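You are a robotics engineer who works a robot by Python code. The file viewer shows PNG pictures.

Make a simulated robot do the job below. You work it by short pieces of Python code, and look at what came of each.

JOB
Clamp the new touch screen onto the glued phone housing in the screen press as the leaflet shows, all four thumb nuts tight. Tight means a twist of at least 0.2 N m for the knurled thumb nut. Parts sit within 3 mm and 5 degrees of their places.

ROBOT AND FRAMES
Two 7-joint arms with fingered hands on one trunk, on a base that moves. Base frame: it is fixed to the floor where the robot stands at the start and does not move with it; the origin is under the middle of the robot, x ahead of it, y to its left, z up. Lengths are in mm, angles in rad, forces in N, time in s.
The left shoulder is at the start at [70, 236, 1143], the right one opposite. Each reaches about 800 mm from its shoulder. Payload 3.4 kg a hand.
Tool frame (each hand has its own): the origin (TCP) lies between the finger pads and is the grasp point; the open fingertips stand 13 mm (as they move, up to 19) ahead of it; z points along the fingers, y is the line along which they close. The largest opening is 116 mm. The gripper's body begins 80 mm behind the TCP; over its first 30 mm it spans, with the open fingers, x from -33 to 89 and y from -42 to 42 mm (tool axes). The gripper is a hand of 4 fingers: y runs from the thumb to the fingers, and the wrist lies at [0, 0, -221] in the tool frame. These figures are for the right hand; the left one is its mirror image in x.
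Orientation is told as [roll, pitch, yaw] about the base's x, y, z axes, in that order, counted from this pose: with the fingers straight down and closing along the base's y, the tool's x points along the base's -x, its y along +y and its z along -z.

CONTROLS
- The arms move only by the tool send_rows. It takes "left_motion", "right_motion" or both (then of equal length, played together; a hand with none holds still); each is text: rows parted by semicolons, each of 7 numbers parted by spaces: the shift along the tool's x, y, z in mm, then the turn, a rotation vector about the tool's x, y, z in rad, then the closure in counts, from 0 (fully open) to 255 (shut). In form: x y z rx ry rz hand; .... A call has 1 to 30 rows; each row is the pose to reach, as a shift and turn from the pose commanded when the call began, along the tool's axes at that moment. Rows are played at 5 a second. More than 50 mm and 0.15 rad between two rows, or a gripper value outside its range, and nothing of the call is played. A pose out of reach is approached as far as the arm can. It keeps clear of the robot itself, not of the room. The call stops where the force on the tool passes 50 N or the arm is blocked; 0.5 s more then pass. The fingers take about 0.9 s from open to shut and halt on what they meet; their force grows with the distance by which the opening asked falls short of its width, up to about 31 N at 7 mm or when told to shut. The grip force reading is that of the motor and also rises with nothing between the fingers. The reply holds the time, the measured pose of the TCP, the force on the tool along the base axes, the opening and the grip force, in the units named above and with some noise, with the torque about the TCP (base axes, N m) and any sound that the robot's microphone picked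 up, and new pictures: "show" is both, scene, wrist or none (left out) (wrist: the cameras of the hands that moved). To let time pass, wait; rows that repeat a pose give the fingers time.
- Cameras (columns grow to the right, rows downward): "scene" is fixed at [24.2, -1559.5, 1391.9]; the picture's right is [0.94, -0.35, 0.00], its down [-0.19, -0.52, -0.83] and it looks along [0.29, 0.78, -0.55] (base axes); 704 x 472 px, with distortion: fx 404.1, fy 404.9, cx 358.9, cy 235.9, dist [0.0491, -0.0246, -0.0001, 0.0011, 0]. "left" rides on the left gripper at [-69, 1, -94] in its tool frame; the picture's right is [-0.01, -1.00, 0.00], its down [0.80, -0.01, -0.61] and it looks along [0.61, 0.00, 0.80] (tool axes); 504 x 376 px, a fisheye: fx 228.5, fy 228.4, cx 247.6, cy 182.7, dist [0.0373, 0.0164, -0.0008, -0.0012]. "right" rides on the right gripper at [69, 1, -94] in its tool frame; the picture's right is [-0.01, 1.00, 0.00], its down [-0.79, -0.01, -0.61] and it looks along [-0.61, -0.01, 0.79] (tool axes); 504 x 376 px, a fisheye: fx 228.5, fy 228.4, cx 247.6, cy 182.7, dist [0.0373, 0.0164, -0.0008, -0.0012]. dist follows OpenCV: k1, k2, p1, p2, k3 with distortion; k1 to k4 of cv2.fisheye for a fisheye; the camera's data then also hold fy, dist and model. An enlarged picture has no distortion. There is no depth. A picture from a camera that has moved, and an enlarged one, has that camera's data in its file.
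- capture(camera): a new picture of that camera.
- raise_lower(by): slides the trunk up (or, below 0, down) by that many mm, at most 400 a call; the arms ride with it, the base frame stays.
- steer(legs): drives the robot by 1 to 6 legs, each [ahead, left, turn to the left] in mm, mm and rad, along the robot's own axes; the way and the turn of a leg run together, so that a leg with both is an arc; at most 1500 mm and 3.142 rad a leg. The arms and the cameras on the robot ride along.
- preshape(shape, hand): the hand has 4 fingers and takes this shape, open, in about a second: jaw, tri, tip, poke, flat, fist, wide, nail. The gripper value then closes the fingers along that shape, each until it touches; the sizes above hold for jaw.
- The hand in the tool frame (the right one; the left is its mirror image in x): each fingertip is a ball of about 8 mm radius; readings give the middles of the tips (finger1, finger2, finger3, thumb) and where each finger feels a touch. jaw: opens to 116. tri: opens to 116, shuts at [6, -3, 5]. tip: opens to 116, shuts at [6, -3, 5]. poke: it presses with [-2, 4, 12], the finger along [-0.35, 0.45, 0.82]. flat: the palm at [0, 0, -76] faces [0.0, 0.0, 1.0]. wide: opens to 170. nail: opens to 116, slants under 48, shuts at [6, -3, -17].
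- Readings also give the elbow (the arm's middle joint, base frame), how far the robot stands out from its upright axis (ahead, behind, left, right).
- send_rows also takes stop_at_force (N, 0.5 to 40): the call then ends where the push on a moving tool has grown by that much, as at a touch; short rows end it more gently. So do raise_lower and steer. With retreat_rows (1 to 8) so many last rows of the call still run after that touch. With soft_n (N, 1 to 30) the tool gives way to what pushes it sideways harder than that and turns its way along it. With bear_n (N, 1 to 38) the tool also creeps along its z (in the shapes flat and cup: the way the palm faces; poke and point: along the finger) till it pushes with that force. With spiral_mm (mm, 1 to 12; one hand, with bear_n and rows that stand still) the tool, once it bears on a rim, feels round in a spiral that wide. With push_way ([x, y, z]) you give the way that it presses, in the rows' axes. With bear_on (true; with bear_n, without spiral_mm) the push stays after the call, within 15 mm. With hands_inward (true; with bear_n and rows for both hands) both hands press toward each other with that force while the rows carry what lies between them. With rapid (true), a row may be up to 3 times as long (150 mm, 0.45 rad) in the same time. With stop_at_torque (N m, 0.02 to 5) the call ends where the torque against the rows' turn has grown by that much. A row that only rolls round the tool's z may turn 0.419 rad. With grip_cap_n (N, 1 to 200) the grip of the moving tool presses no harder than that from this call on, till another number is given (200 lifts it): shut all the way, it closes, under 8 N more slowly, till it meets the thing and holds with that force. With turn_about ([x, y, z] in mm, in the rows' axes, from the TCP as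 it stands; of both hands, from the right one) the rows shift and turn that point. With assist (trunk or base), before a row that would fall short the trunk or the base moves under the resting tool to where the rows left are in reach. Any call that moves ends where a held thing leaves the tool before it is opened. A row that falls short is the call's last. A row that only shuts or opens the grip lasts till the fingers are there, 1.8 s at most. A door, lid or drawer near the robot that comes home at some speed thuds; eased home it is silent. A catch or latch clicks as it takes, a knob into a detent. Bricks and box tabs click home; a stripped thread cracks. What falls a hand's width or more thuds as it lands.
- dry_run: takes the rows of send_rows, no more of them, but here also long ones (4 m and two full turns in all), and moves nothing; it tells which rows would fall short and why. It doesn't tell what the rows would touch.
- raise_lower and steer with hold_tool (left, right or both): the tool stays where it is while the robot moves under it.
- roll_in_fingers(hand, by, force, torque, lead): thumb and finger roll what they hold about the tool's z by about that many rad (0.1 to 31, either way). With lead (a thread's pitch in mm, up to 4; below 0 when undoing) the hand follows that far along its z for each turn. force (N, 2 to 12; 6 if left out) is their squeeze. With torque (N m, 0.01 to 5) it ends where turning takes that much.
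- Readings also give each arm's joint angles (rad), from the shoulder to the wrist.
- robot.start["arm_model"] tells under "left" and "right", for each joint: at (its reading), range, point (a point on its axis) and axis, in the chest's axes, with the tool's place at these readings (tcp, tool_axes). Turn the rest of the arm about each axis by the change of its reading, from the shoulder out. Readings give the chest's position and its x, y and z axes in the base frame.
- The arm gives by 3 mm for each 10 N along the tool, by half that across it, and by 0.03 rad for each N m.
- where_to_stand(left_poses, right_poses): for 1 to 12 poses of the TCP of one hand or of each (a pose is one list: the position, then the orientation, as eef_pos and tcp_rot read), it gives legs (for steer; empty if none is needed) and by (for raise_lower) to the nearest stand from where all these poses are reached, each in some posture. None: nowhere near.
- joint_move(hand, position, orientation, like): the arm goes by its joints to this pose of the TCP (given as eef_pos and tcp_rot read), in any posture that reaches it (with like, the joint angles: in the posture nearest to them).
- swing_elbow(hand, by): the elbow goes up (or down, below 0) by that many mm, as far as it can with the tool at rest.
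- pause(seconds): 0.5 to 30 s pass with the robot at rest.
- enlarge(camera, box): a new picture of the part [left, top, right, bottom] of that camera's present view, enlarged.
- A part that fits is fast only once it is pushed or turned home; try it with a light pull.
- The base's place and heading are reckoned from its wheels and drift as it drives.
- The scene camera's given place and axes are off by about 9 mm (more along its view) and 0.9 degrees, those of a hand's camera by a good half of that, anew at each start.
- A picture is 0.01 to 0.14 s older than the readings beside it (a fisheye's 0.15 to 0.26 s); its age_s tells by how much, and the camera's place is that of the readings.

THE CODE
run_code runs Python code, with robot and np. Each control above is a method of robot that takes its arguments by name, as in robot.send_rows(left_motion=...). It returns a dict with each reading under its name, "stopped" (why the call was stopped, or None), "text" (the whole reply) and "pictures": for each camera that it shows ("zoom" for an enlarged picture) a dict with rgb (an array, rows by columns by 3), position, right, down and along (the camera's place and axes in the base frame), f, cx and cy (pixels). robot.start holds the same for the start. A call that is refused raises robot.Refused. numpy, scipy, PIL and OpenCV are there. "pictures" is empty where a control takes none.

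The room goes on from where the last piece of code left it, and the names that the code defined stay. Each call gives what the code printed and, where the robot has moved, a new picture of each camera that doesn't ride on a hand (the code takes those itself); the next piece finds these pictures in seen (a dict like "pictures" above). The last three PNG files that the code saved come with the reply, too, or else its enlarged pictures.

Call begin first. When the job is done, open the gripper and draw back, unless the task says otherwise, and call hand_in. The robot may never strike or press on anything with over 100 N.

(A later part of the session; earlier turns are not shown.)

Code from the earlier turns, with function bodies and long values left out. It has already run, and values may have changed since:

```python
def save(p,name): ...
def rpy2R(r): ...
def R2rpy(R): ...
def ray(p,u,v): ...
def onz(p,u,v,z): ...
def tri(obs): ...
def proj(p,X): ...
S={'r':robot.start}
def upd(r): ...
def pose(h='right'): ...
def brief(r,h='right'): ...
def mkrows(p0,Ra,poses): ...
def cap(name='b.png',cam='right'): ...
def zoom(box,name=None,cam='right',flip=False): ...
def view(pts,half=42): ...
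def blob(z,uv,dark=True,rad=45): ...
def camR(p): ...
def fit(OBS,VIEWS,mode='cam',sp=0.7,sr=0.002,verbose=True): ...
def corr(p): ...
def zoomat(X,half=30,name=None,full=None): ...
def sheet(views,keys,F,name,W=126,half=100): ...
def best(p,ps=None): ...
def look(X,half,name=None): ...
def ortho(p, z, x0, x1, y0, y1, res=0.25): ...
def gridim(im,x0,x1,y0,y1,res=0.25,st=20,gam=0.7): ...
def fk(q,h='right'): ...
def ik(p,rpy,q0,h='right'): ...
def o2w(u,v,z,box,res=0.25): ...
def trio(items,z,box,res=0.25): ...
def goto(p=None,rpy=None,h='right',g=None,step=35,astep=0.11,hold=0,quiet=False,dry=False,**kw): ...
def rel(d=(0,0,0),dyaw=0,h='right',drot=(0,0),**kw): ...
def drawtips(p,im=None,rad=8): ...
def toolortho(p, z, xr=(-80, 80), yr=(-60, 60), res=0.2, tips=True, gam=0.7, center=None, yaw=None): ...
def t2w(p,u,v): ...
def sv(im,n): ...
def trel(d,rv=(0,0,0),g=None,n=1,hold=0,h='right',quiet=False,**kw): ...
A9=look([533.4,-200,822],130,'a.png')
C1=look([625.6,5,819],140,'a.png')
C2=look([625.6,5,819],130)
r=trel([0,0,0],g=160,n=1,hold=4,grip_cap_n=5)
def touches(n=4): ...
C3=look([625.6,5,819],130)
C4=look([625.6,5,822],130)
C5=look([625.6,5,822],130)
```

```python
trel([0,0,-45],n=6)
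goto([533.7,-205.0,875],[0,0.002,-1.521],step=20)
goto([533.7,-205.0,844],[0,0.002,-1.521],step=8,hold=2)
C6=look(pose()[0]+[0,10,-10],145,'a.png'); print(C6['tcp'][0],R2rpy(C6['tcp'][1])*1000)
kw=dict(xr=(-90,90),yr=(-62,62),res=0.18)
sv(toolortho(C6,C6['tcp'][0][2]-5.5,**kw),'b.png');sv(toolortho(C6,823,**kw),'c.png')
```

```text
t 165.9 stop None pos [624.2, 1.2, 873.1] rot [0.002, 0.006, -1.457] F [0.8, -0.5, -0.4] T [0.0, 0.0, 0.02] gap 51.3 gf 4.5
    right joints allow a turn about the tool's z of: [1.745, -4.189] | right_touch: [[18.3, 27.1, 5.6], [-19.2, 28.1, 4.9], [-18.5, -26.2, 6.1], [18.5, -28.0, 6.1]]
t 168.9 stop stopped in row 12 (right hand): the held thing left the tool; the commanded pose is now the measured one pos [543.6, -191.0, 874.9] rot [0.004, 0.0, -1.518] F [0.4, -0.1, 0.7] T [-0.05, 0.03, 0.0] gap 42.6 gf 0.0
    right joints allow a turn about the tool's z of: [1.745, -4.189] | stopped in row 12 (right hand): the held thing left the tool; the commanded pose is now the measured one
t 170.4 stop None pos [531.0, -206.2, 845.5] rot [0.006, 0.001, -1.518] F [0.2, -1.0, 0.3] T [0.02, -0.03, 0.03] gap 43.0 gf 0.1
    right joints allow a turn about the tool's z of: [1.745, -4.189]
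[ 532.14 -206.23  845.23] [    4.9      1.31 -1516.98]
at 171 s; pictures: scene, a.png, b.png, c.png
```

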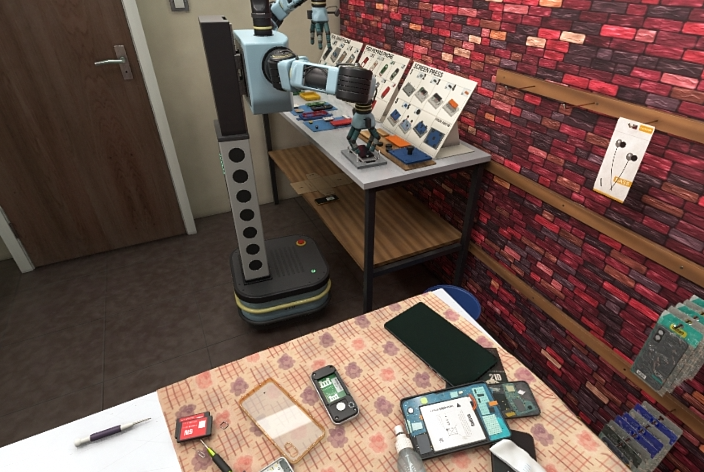

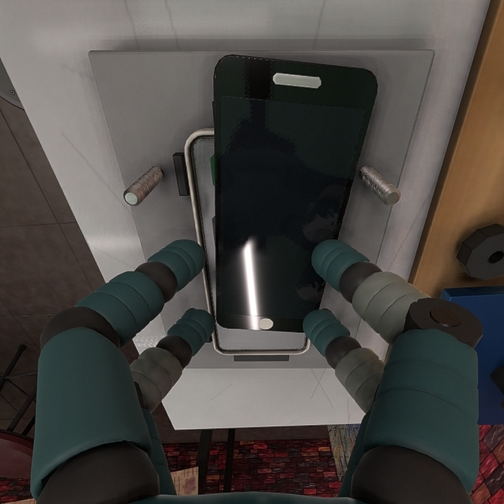

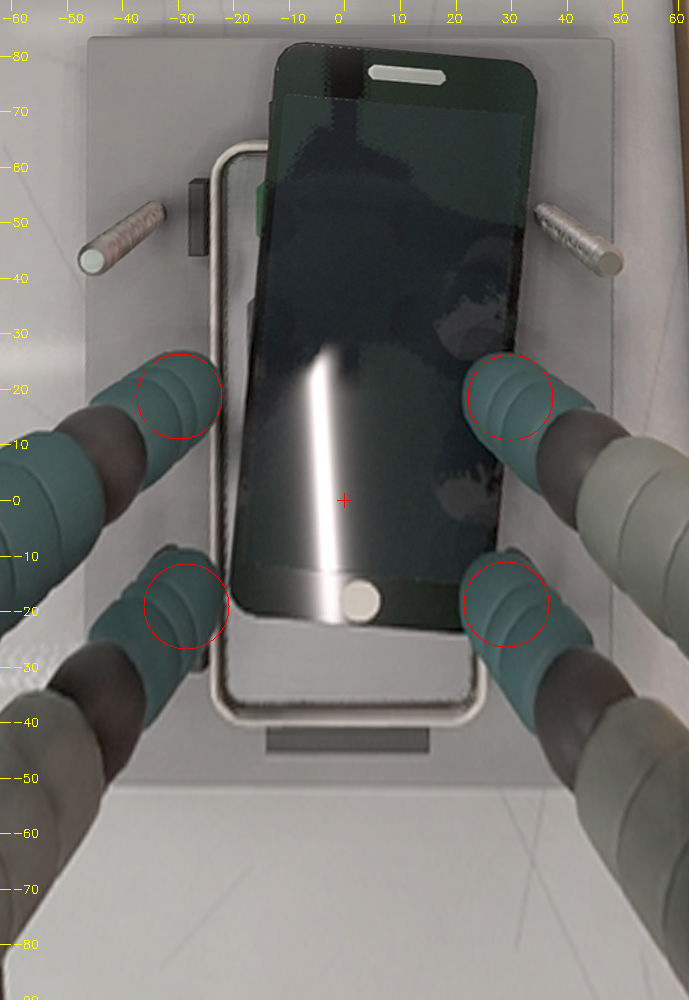

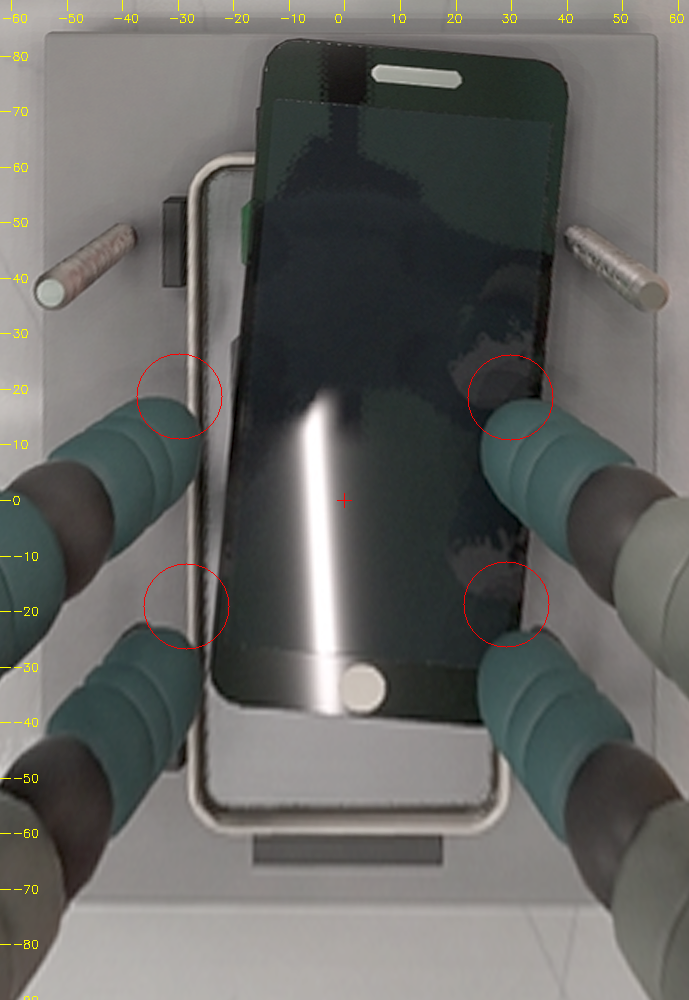

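```python
trel([0,0,-30],n=4,hold=1)
D1=look([540,-185,826],100,'a.png'); print(D1['tcp'][0],R2rpy(D1['tcp'][1])*1000)
sv(toolortho(D1,826,tips=False,**kw),'b.png')
zoom([335,135,395,175],'c.png',cam='scene')
```

```text
t 172.5 stop None pos [532.9, -205.6, 874.8] rot [0.004, 0.001, -1.518] F [0.2, -0.1, 0.1] T [-0.03, 0.05, 0.02] gap 43.0 gf 0.0
    right joints allow a turn about the tool's z of: [1.745, -4.014]
[ 533.51 -206.68  874.5 ] [    4.91     1.66 -1517.94]
at 173 s; pictures: scene, a.png, b.png, c.png
```

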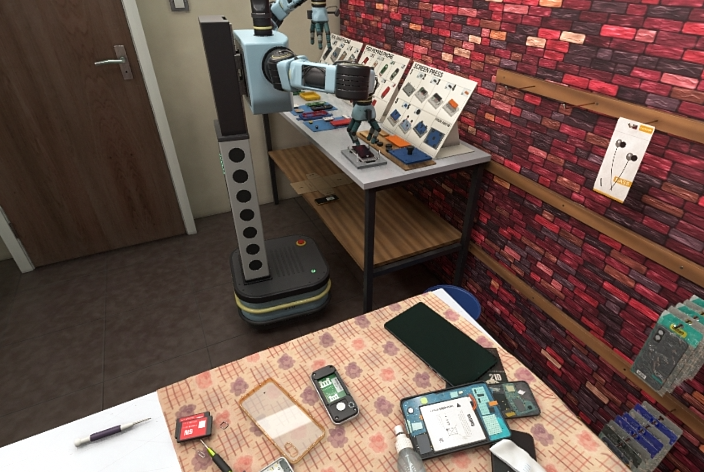

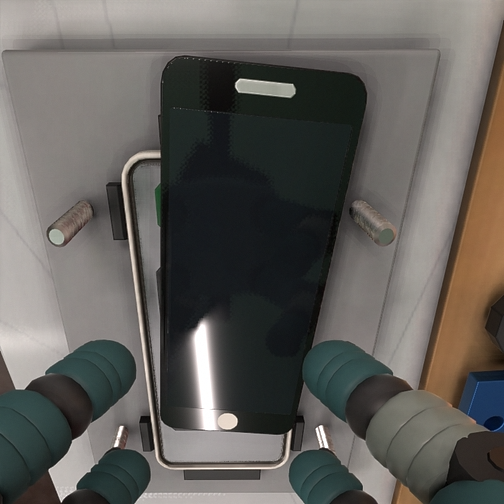

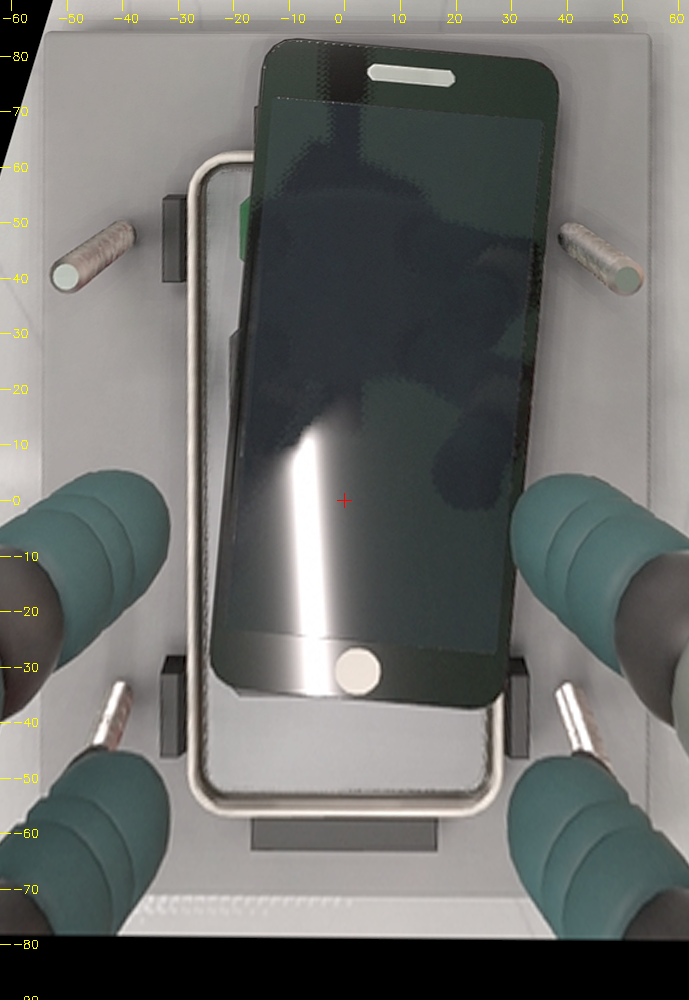

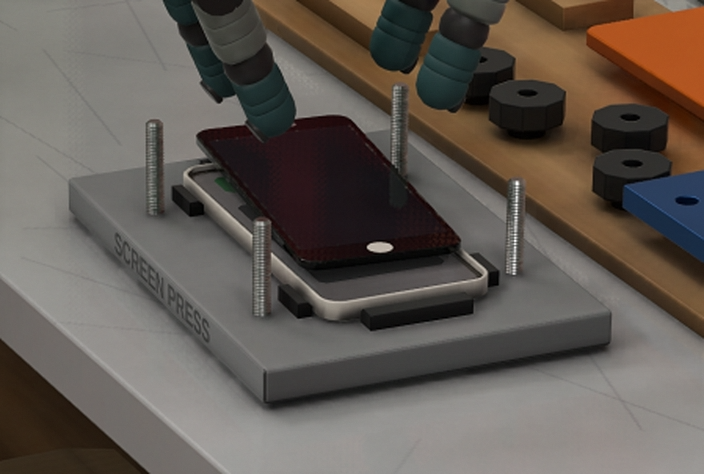

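```python
_g2=goto
def goto(*a,**k):
    r=_g2(*a,**k)
    if not k.get('dry') and r.get('stopped') and 'stop_at_force' not in k: raise RuntimeError('stopped')
    return r
trel([17.3,6.9,20],rv=(0,0,0.09),g=228,n=5,hold=2,grip_cap_n=12)
print(S['r']['right_fingertips'])
trel([0,0,22],n=18,stop_at_force=2)
D2=look(pose()[0]+[0,10,-10],150,'a.png'); print(D2['tcp'][0],R2rpy(D2['tcp'][1])*1000)
sv(toolortho(D2,D2['tcp'][0][2]-12.8,**kw),'b.png')
zoom([335,135,395,175],'c.png',cam='scene')
```

```text
t 174.7 stop None pos [537.9, -186.0, 854.3] rot [-0.001, 0.006, -1.608] F [0.6, -0.1, -0.8] T [0.01, -0.04, 0.01] gap 11.6 gf 0.0
    right joints allow a turn about the tool's z of: [1.745, -4.189]
[[19.1, 14.3, 5.4], [-19.1, 13.3, 5.7], [-18.6, -14.3, 5.2], [19.2, -14.1, 3.8]]
t 178.4 stop stopped in row 16 (right hand): the force on the tool changed by as much as was asked; the commanded pose now lies on the row's line, as far along as the tool got pos [538.6, -187.1, 838.1] rot [-0.001, 0.006, -1.608] F [-0.1, 0.0, 1.3] T [-0.03, 0.0, -0.01] gap 12.3 gf 0.0
    right joints allow a turn about the tool's z of: [1.745, -4.189] | stopped in row 16 (right hand): the force on the tool changed by as much as was asked; the commanded pose now lies on the row's line, as far along as the tool got | right_touch: [[16.2, 15.6, 13.7], -, [-20.3, -15.8, 13.8], -]
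[ 538.8  -188.38  838.42] [    0.15     4.6  -1608.52]
at 179 s; pictures: scene, a.png, b.png, c.png
```

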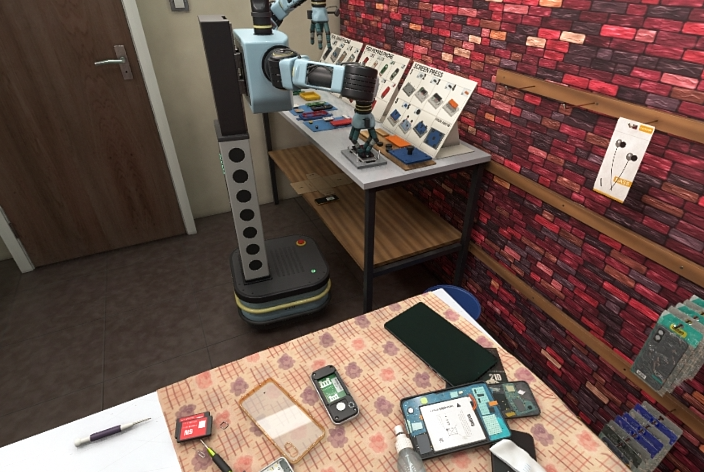

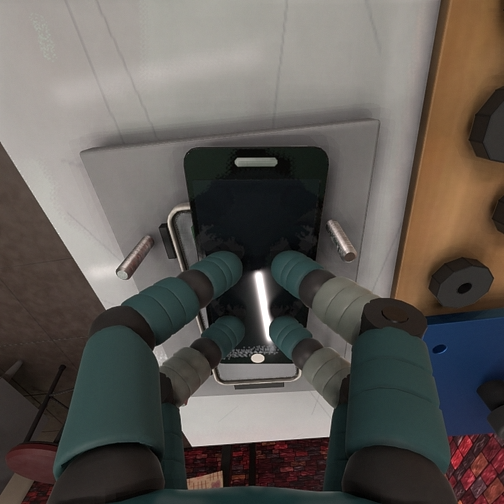

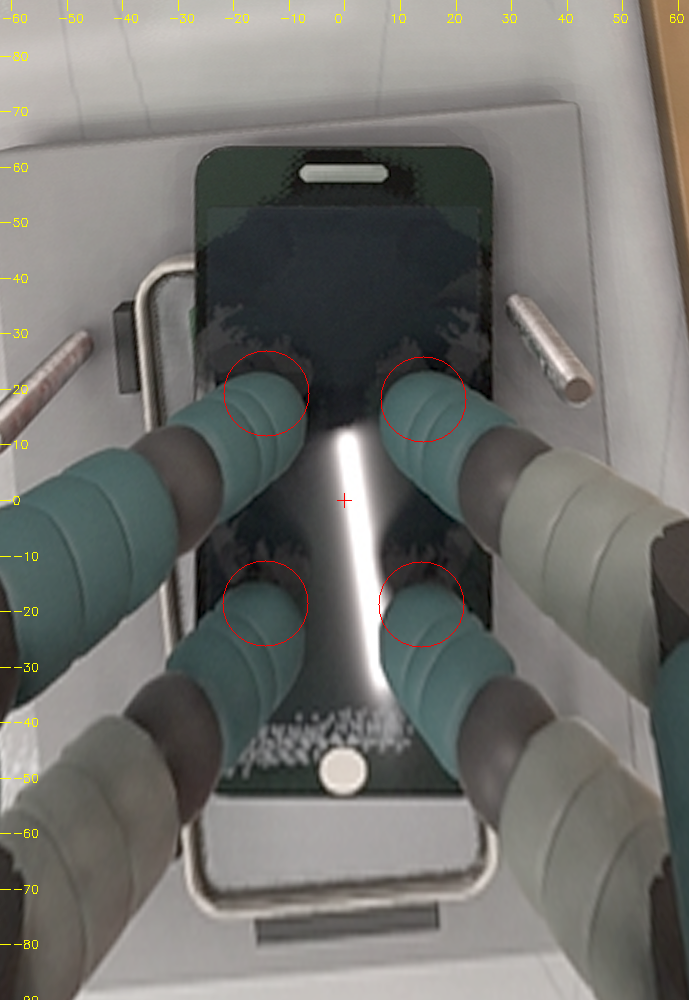

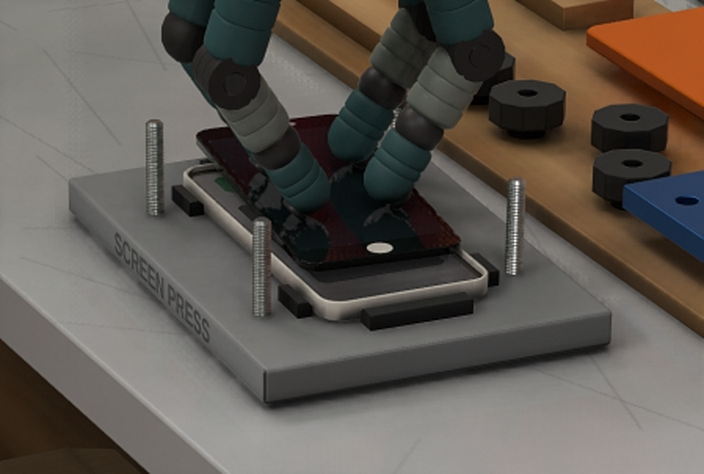

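```python
trel([0,0,0],n=1,hold=4,bear_n=3)
trel([-12.85,-5.57,0],rv=(0,0,-0.09),n=14,hold=1,bear_n=3)
D3=look(pose()[0]+[0,10,-10],150,'a.png'); print(D3['tcp'][0],R2rpy(D3['tcp'][1])*1000)
sv(toolortho(D3,D3['tcp'][0][2]-13.3,**kw),'b.png')
zoom([335,135,395,175],'c.png',cam='scene')
```

```text
t 180.0 stop None pos [538.3, -187.1, 838.0] rot [0.001, 0.006, -1.608] F [-0.5, 0.1, 4.2] T [0.0, -0.03, 0.0] gap 12.4 gf 0.0
    right joints allow a turn about the tool's z of: [1.745, -4.189] | right_touch: [[16.4, 14.1, 14.0], -, [-20.0, -15.1, 14.4], -]
t 183.3 stop None pos [530.9, -200.2, 837.4] rot [0.005, 0.005, -1.521] F [1.1, 1.0, 4.6] T [0.04, -0.02, 0.0] gap 12.4 gf 0.0
    right joints allow a turn about the tool's z of: [1.745, -4.189] | right_touch: [[17.8, 16.3, 13.7], -, [-18.7, -15.8, 14.1], -]
[ 532.49 -200.08  837.7 ] [    5.46     4.54 -1520.53]
at 184 s; pictures: scene, a.png, b.png, c.png
```

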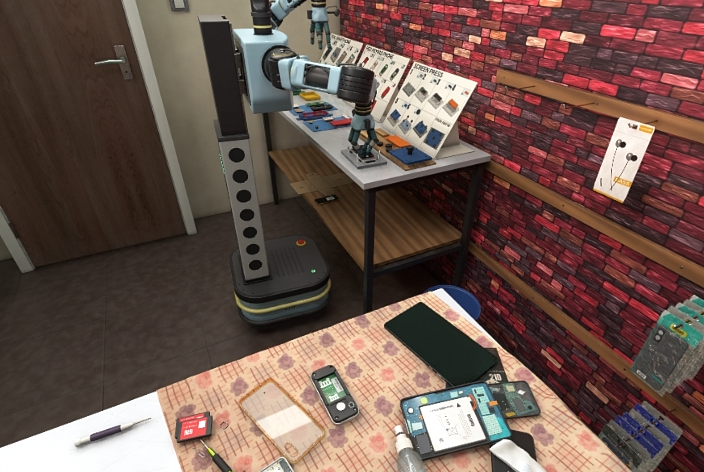

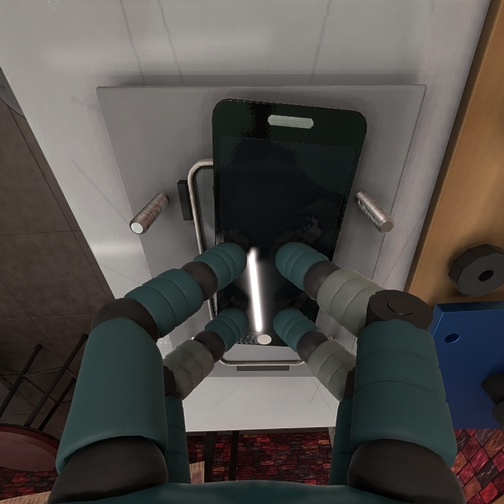

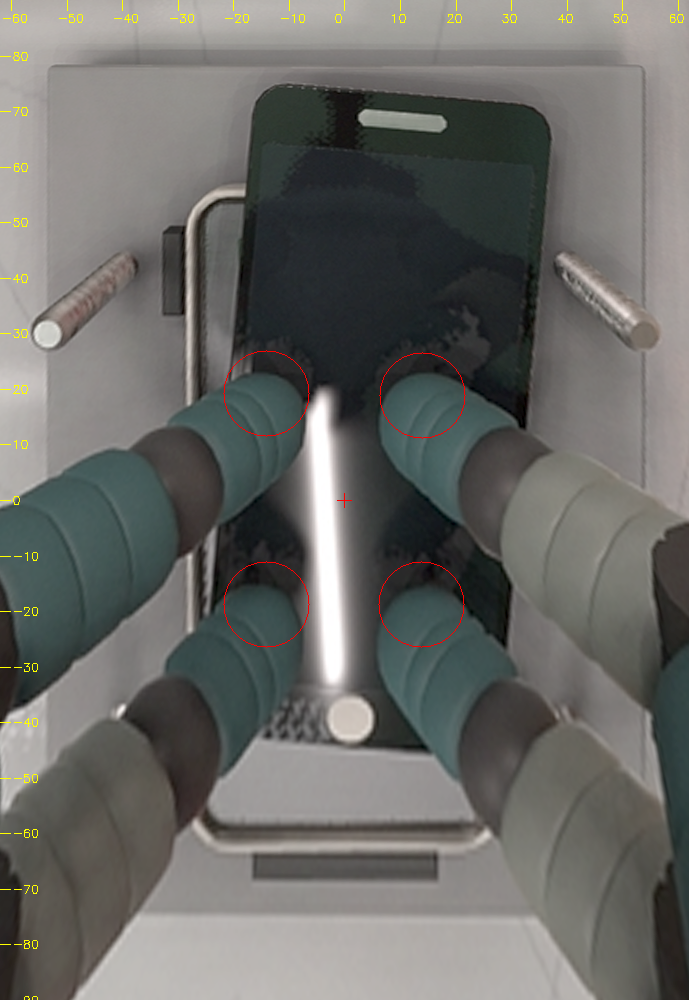

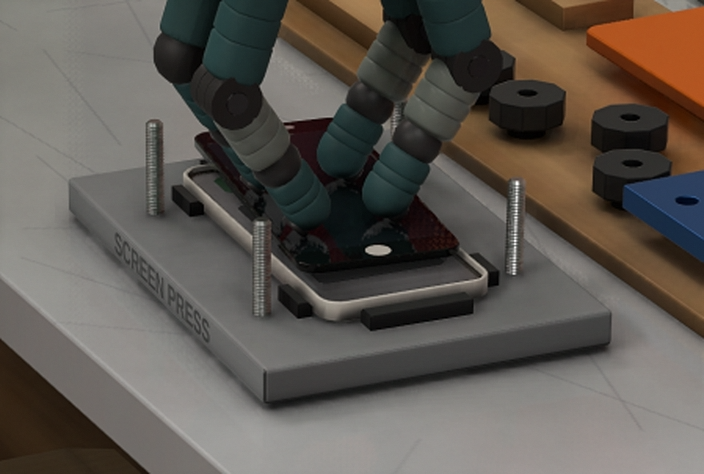

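```python
trel([0,0,-12],n=3,hold=1)
trel([2.3,0,0],rv=(0.0,0,0),g=88,n=2,hold=4)
D4=look(pose()[0]+[0,10,-20],150); print(D4['tcp'][0],R2rpy(D4['tcp'][1])*1000)
sv(toolortho(D4,822.3,**kw),'a.png')
trel([0,0,14],n=5,stop_at_force=2)
trel([0,0,12],n=15,stop_at_force=2)
D5=look(pose()[0]+[0,10,-10],150); print(D5['tcp'][0],R2rpy(D5['tcp'][1])*1000)
sv(toolortho(D5,D5['tcp'][0][2]-5.8,**kw),'b.png')
zoom([335,135,395,175],'c.png',cam='scene')
```

```text
t 185.0 stop None pos [532.5, -200.7, 849.1] rot [0.003, 0.003, -1.521] F [-0.5, -0.3, -1.0] T [-0.01, -0.03, 0.0] gap 12.2 gf 0.1
    right joints allow a turn about the tool's z of: [1.745, -4.189]
t 186.3 stop None pos [532.6, -198.5, 848.6] rot [0.003, 0.003, -1.521] F [0.7, -0.2, 0.4] T [0.0, -0.02, -0.03] gap 74.9 gf 0.0
    right joints allow a turn about the tool's z of: [1.745, -4.189]
[ 533.27 -198.38  849.75] [    3.05     2.95 -1521.45]
t 188.4 stop None pos [530.8, -196.4, 836.2] rot [0.002, 0.002, -1.522] F [-0.4, 0.5, 0.3] T [0.0, 0.02, -0.03] gap 74.9 gf 0.0
    right joints allow a turn about the tool's z of: [1.745, -4.189]
t 191.3 stop stopped in row 12 (right hand): the force on the tool changed by as much as was asked; the commanded pose now lies on the row's line, as far along as the tool got pos [532.2, -197.2, 826.8] rot [0.002, 0.002, -1.522] F [0.4, -0.2, 0.6] T [-0.01, 0.05, 0.05] gap 74.9 gf 0.1
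    right joints allow a turn about the tool's z of: [1.745, -4.189] | stopped in row 12 (right hand): the force on the tool changed by as much as was asked; the commanded pose now lies on the row's line, as far along as the tool got | right_touch: [-, -, [-19.7, -49.7, 12.9], -]
[ 532.87 -197.97  826.54] [    1.85     2.25 -1521.79]
at 192 s; pictures: scene, a.png, b.png, c.png
```

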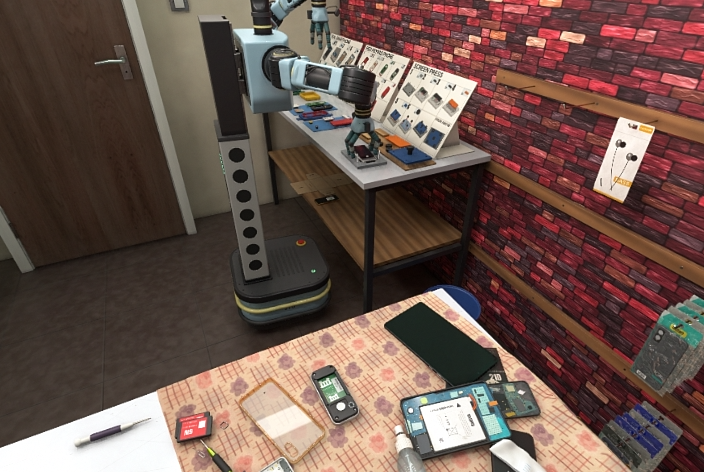

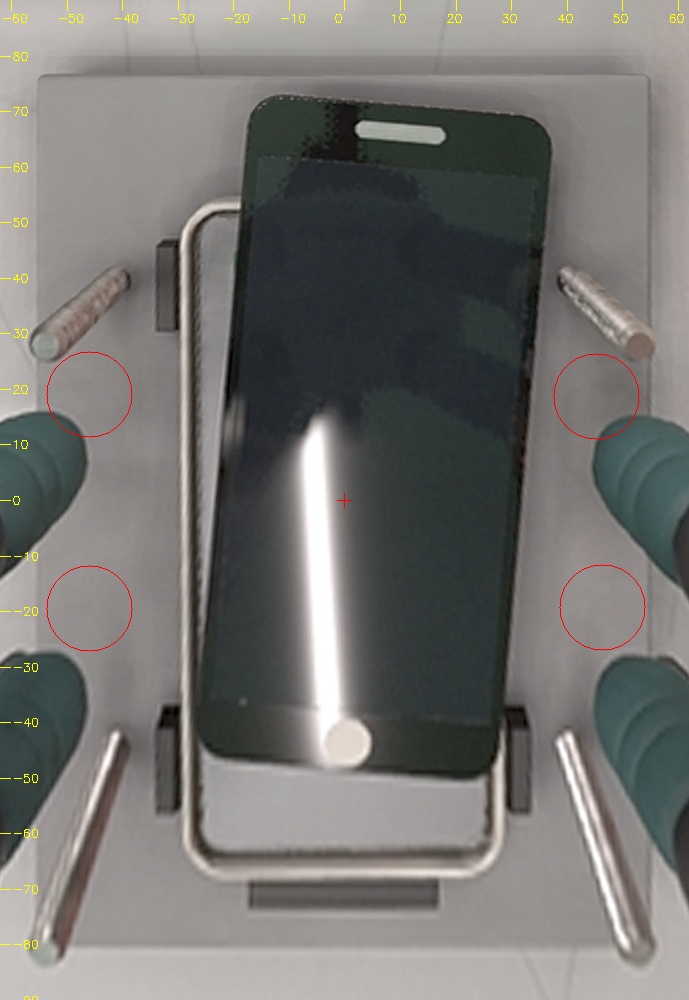

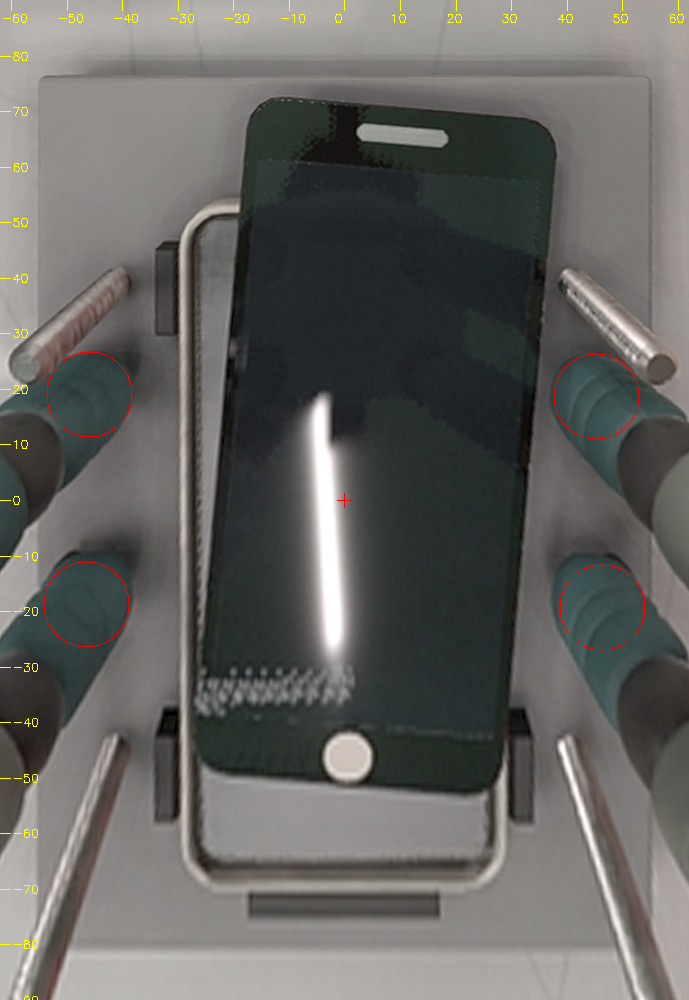

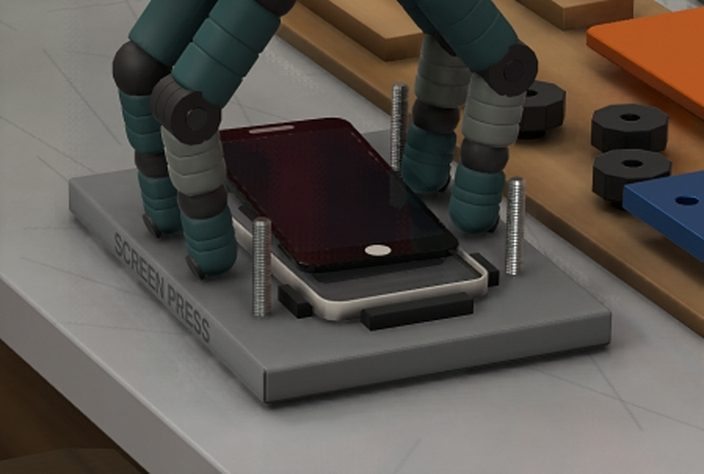

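```python
trel([0,-0.35,-5.9],n=3,hold=2)
for g in (104,116,126):
    trel([0,0,0],g=g,n=1,hold=1,grip_cap_n=4)
D6=look(pose()[0]+[0,10,-10],150); print(D6['tcp'][0],R2rpy(D6['tcp'][1])*1000)
sv(toolortho(D6,D6['tcp'][0][2]-9.5,**kw),'a.png')
trel([0,0,0],g=138,n=1,hold=2,grip_cap_n=4)
D7=look(pose()[0]+[0,10,-10],150); print(D7['tcp'][0],R2rpy(D7['tcp'][1])*1000)
sv(toolortho(D7,D7['tcp'][0][2]-9.5,**kw),'b.png')
zoom([335,135,395,175],'c.png',cam='scene')
```

```text
t 193.2 stop None pos [531.1, -199.2, 831.7] rot [0.003, 0.002, -1.522] F [0.6, -0.4, 0.8] T [0.0, 0.02, -0.06] gap 75.0 gf 0.0
    right joints allow a turn about the tool's z of: [1.745, -4.189]
t 194.2 stop None pos [531.1, -199.1, 831.7] rot [0.003, 0.002, -1.522] F [-0.5, -0.5, 0.2] T [0.04, 0.02, -0.03] gap 67.8 gf 0.1
    right joints allow a turn about the tool's z of: [1.745, -4.189]
t 195.0 stop None pos [531.1, -199.1, 831.7] rot [0.003, 0.002, -1.522] F [0.2, 1.4, -1.0] T [-0.02, -0.02, -0.03] gap 62.8 gf 0.0
    right joints allow a turn about the tool's z of: [1.745, -4.189]
t 195.8 stop None pos [531.1, -199.1, 831.7] rot [0.003, 0.002, -1.522] F [0.4, 1.1, -0.6] T [0.0, -0.01, 0.01] gap 57.3 gf 0.1
    right joints allow a turn about the tool's z of: [1.745, -4.189]
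[ 532.21 -198.8   832.83] [    3.02     3.69 -1521.82]
t 197.2 stop None pos [531.1, -199.1, 831.8] rot [0.003, 0.002, -1.522] F [1.1, 0.3, -0.1] T [0.04, -0.02, 0.04] gap 53.2 gf 0.1
    right joints allow a turn about the tool's z of: [1.745, -4.189]
[ 532.21 -198.8   832.87] [    3.02     3.67 -1521.82]
at 198 s; pictures: scene, a.png, b.png, c.png
```

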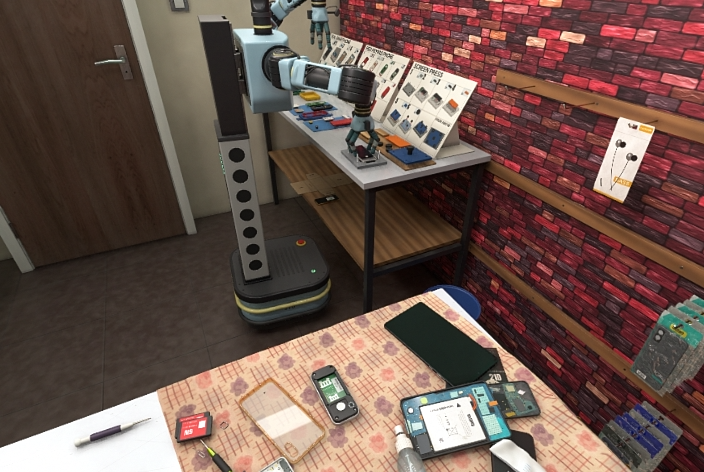

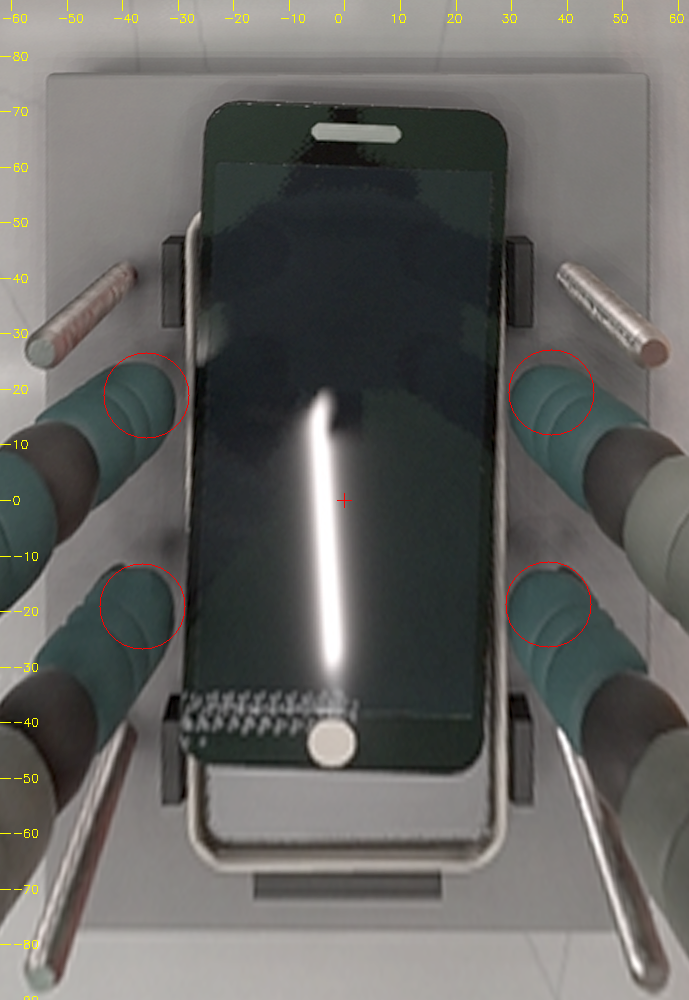

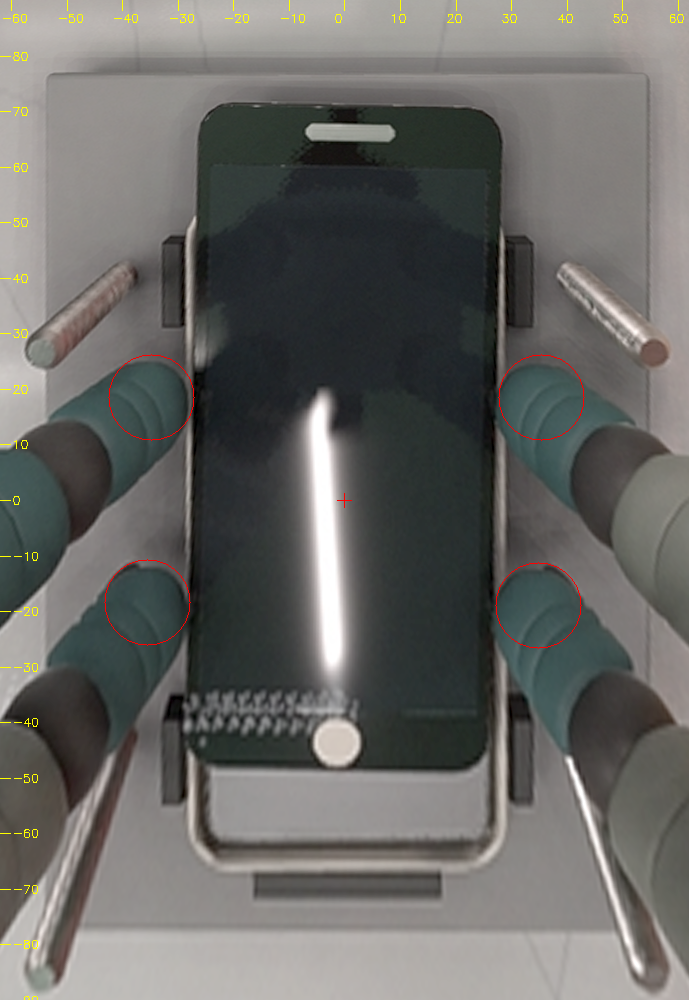

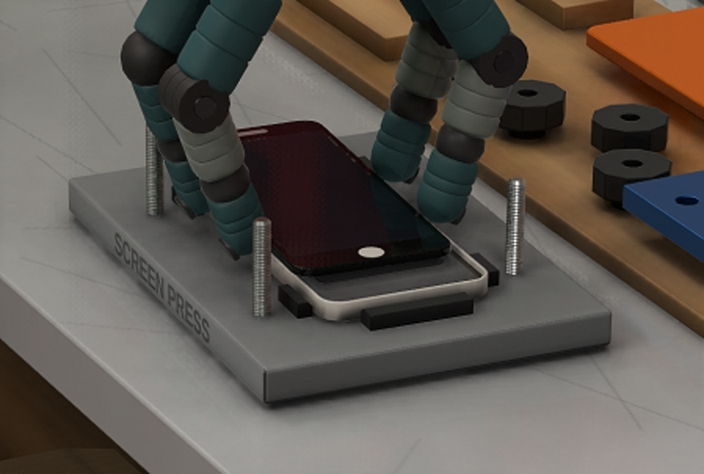

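```python
trel([0,0.6,0],g=148,n=1,hold=3,grip_cap_n=4)
D8=look(pose()[0]+[0,10,-10],150); print(D8['tcp'][0],R2rpy(D8['tcp'][1])*1000)
sv(toolortho(D8,D8['tcp'][0][2]-9.5,**kw),'a.png')
zoom([335,135,395,175],'c.png',cam='scene')
```

```text
t 199.4 stop None pos [532.1, -196.9, 834.0] rot [0.002, 0.002, -1.522] F [0.7, -0.2, 4.0] T [-0.04, 0.05, -0.01] gap 45.5 gf 1.2
    right joints allow a turn about the tool's z of: [1.745, -4.189] | right_touch: [[19.5, 25.9, 11.5], -, [-18.4, -28.5, 11.0], [19.1, -30.0, 10.9]]
[ 532.48 -197.85  834.17] [    2.22     2.1  -1522.  ]
at 200 s; pictures: scene, a.png, c.png
```

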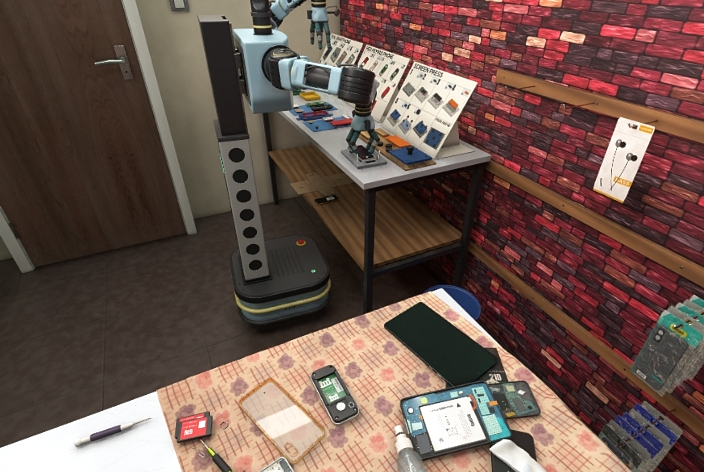

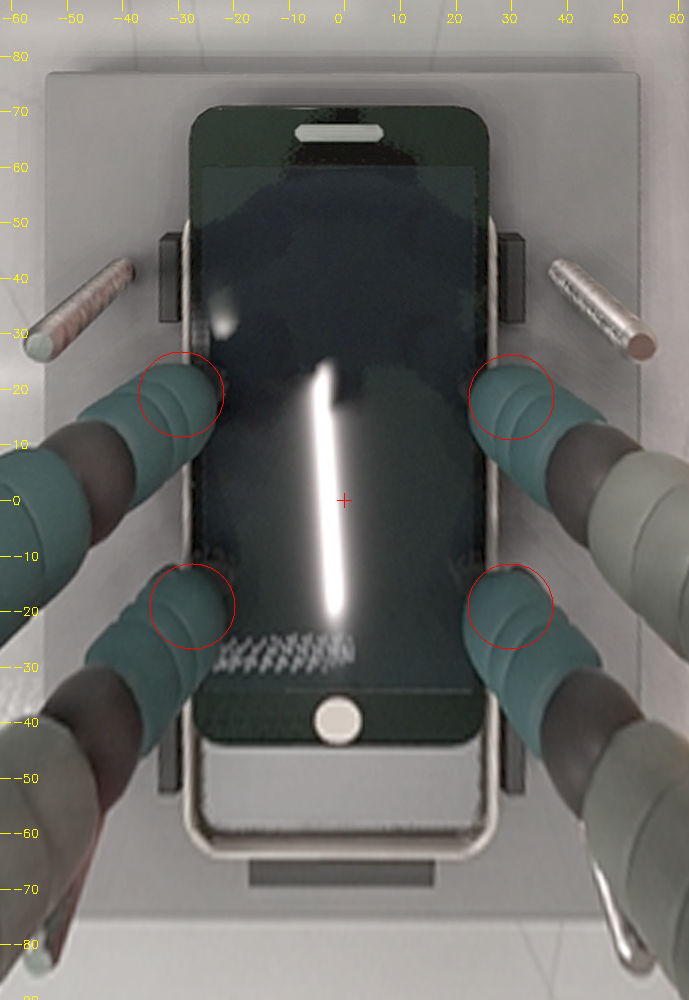

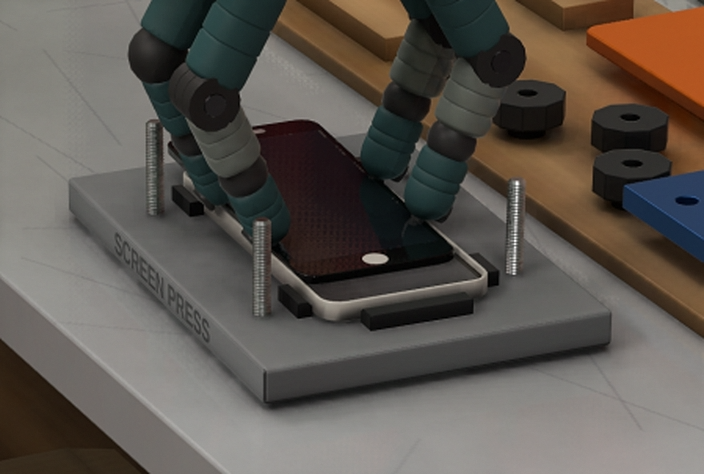

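```python
trel([0,0,-0.3],g=112,n=1,hold=2)
trel([0,0,-35],n=4)
trel([102,-0.4,0],g=228,n=4,hold=1)
trel([0,0,33],n=8,stop_at_force=2)
trel([0,0,2],n=3,hold=1,stop_at_force=2)
D9=look(pose()[0]+[0,-35,-10],80,'a.png'); print(D9['tcp'][0],R2rpy(D9['tcp'][1])*1000)
kw2=dict(xr=(-170,20),yr=(-62,62),res=0.2)
sv(toolortho(D9,D9['tcp'][0][2]-9.5,**kw2),'b.png')
zoom([335,130,395,170],'c.png',cam='scene')
```

```text
t 201.3 stop None pos [533.4, -198.2, 832.7] rot [0.003, 0.002, -1.522] F [0.0, 0.5, 0.7] T [0.02, 0.02, 0.02] gap 64.4 gf 0.0
    right joints allow a turn about the tool's z of: [1.745, -4.189]
t 202.7 stop None pos [531.8, -197.6, 869.0] rot [0.003, 0.004, -1.522] F [-0.2, -0.1, 0.2] T [0.01, -0.01, 0.02] gap 64.4 gf 0.1
    right joints allow a turn about the tool's z of: [1.745, -4.189]
t 204.3 stop None pos [526.7, -94.0, 868.3] rot [0.003, 0.002, -1.522] F [0.6, -0.5, -0.2] T [-0.02, -0.04, -0.01] gap 11.0 gf 0.0
    right joints allow a turn about the tool's z of: [1.571, -4.363]
t 206.5 stop None pos [525.6, -95.9, 836.2] rot [0.003, 0.002, -1.522] F [-0.8, 0.8, 0.4] T [0.0, -0.01, 0.04] gap 11.8 gf 0.0
    right joints allow a turn about the tool's z of: [1.571, -4.363]
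t 207.5 stop None pos [526.1, -96.7, 834.9] rot [0.003, 0.002, -1.522] F [-1.0, -0.1, 0.1] T [0.01, 0.0, 0.0] gap 11.8 gf 0.0
    right joints allow a turn about the tool's z of: [1.571, -4.363]
[526.63 -96.55 834.35] [    2.46     3.01 -1522.39]
at 208 s; pictures: scene, a.png, b.png, c.png
```

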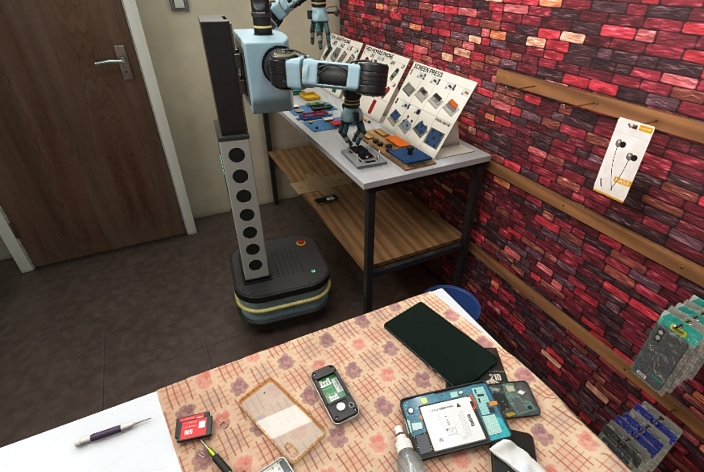

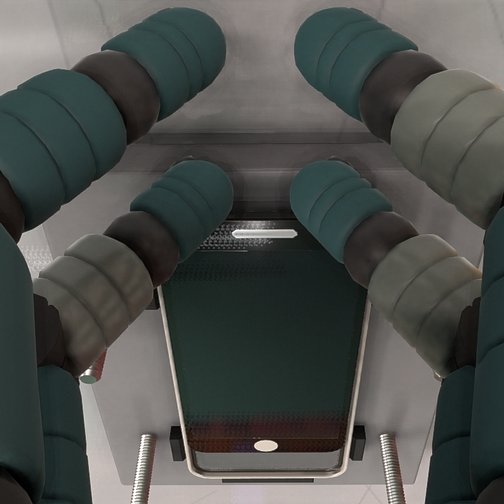

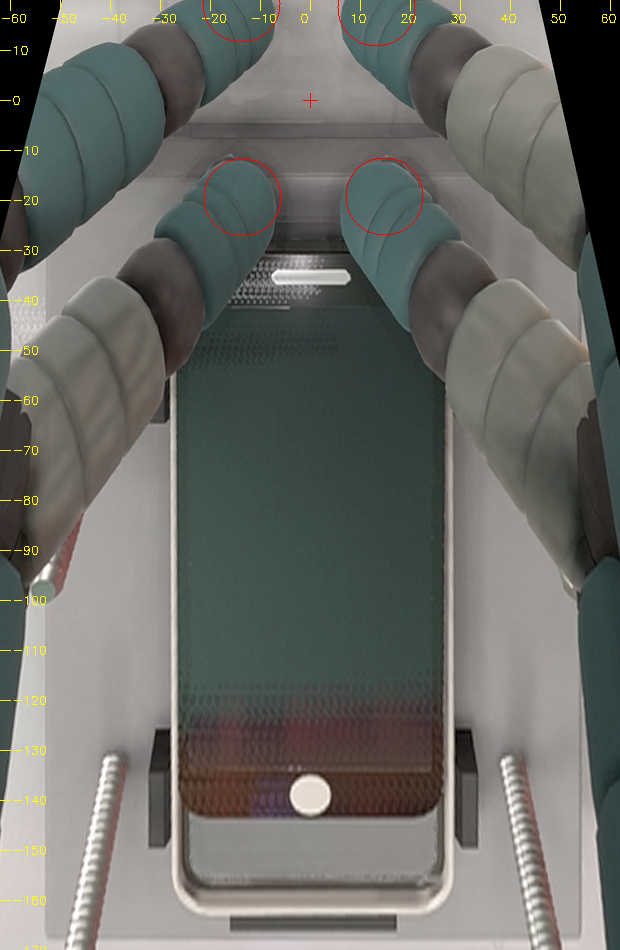

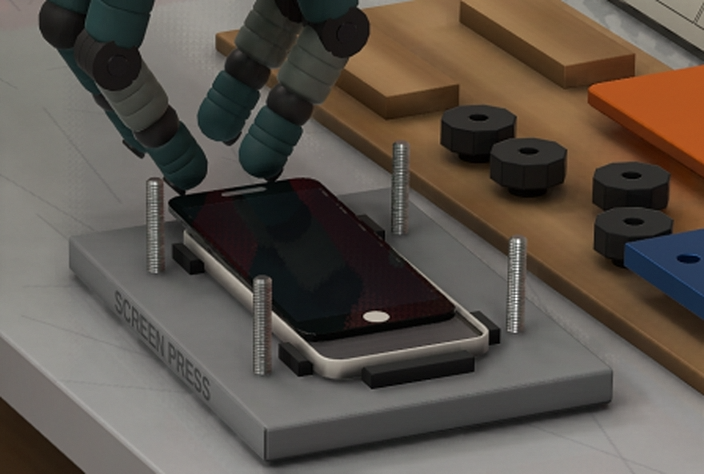

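```python
trel([0,0,1.0],n=1,hold=1,stop_at_force=2)
trel([-18,0,0],n=14,hold=1,stop_at_force=2.5)
D9=look(pose()[0]+[0,-35,-10],80,'a.png'); print(D9['tcp'][0],R2rpy(D9['tcp'][1])*1000)
sv(toolortho(D9,D9['tcp'][0][2]-11,**kw2),'b.png')
zoom([335,130,395,170],'c.png',cam='scene')
```

```text
t 208.7 stop None pos [525.8, -96.8, 832.8] rot [0.003, 0.002, -1.522] F [-0.2, 0.6, -0.6] T [0.0, 0.01, -0.04] gap 11.8 gf 0.0
    right joints allow a turn about the tool's z of: [1.571, -4.363]
t 211.9 stop None pos [527.2, -112.7, 833.8] rot [0.003, 0.002, -1.522] F [-0.4, 0.5, 1.5] T [-0.06, 0.01, 0.0] gap 11.8 gf 0.0
    right joints allow a turn about the tool's z of: [1.571, -4.363] | right_touch: [-, -, [-23.3, -14.7, 13.7], -]
[ 528.26 -113.35  833.8 ] [    2.09     1.67 -1521.63]
at 212 s; pictures: scene, a.png, b.png, c.png
```

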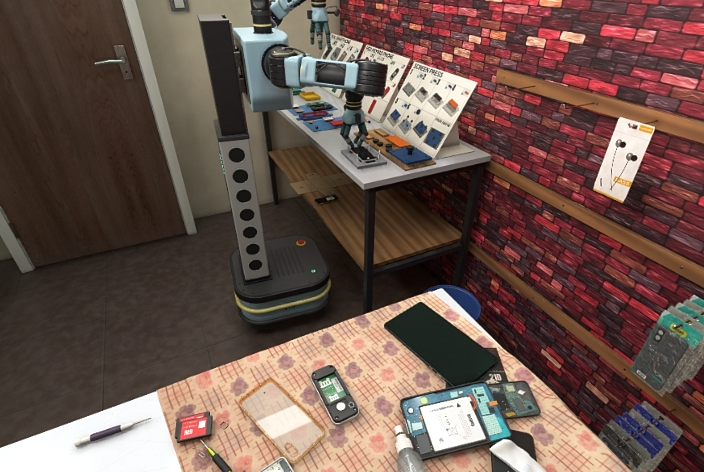

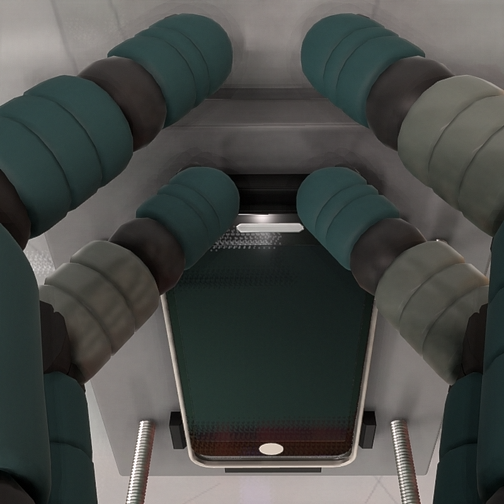

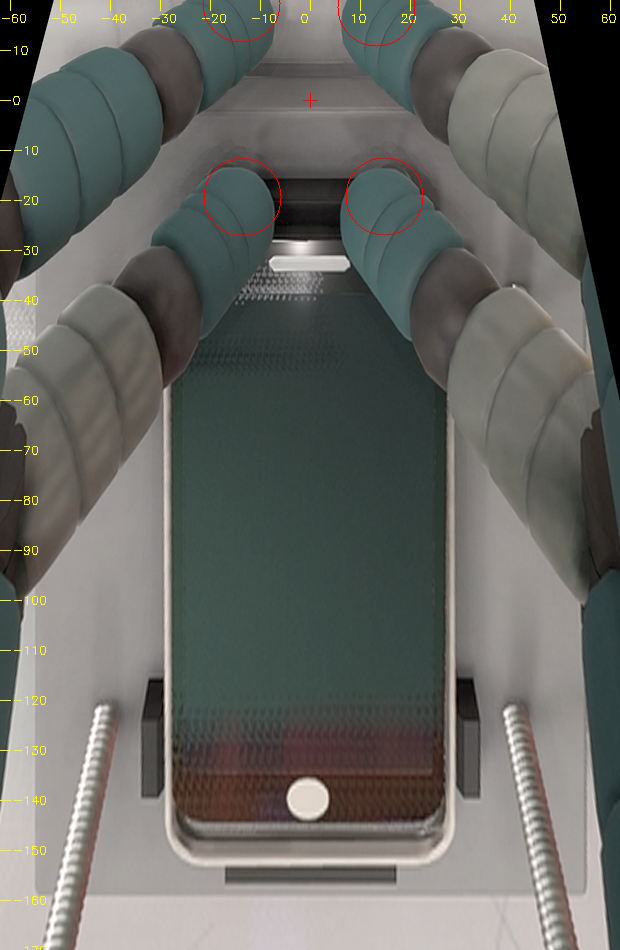

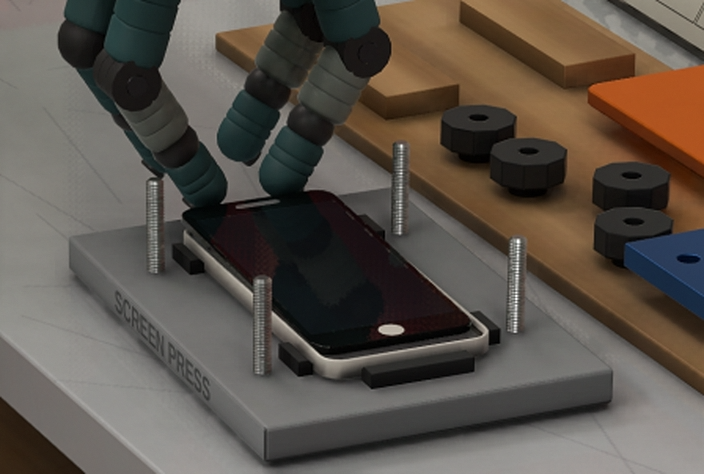

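```python
trel([0,0,-0.6],n=1,hold=1)
trel([-6,0,0],n=10,hold=1,stop_at_force=2.5)
D9=look(pose()[0]+[0,-35,-10],80,'a.png'); print(D9['tcp'][0],R2rpy(D9['tcp'][1])*1000)
zoom([335,130,395,170],'c.png',cam='scene')
```

```text
t 213.2 stop None pos [527.5, -113.8, 832.3] rot [0.003, 0.002, -1.522] F [0.1, 0.1, -0.4] T [-0.02, 0.02, 0.01] gap 11.8 gf 0.1
    right joints allow a turn about the tool's z of: [1.571, -4.363]
t 215.6 stop None pos [527.4, -119.1, 833.3] rot [0.003, 0.002, -1.522] F [0.2, -0.2, 0.8] T [0.0, 0.01, 0.01] gap 11.8 gf 0.1
    right joints allow a turn about the tool's z of: [1.571, -4.363]
[ 527.81 -119.38  833.26] [    3.45     3.28 -1521.39]
at 216 s; pictures: scene, a.png, c.png
```

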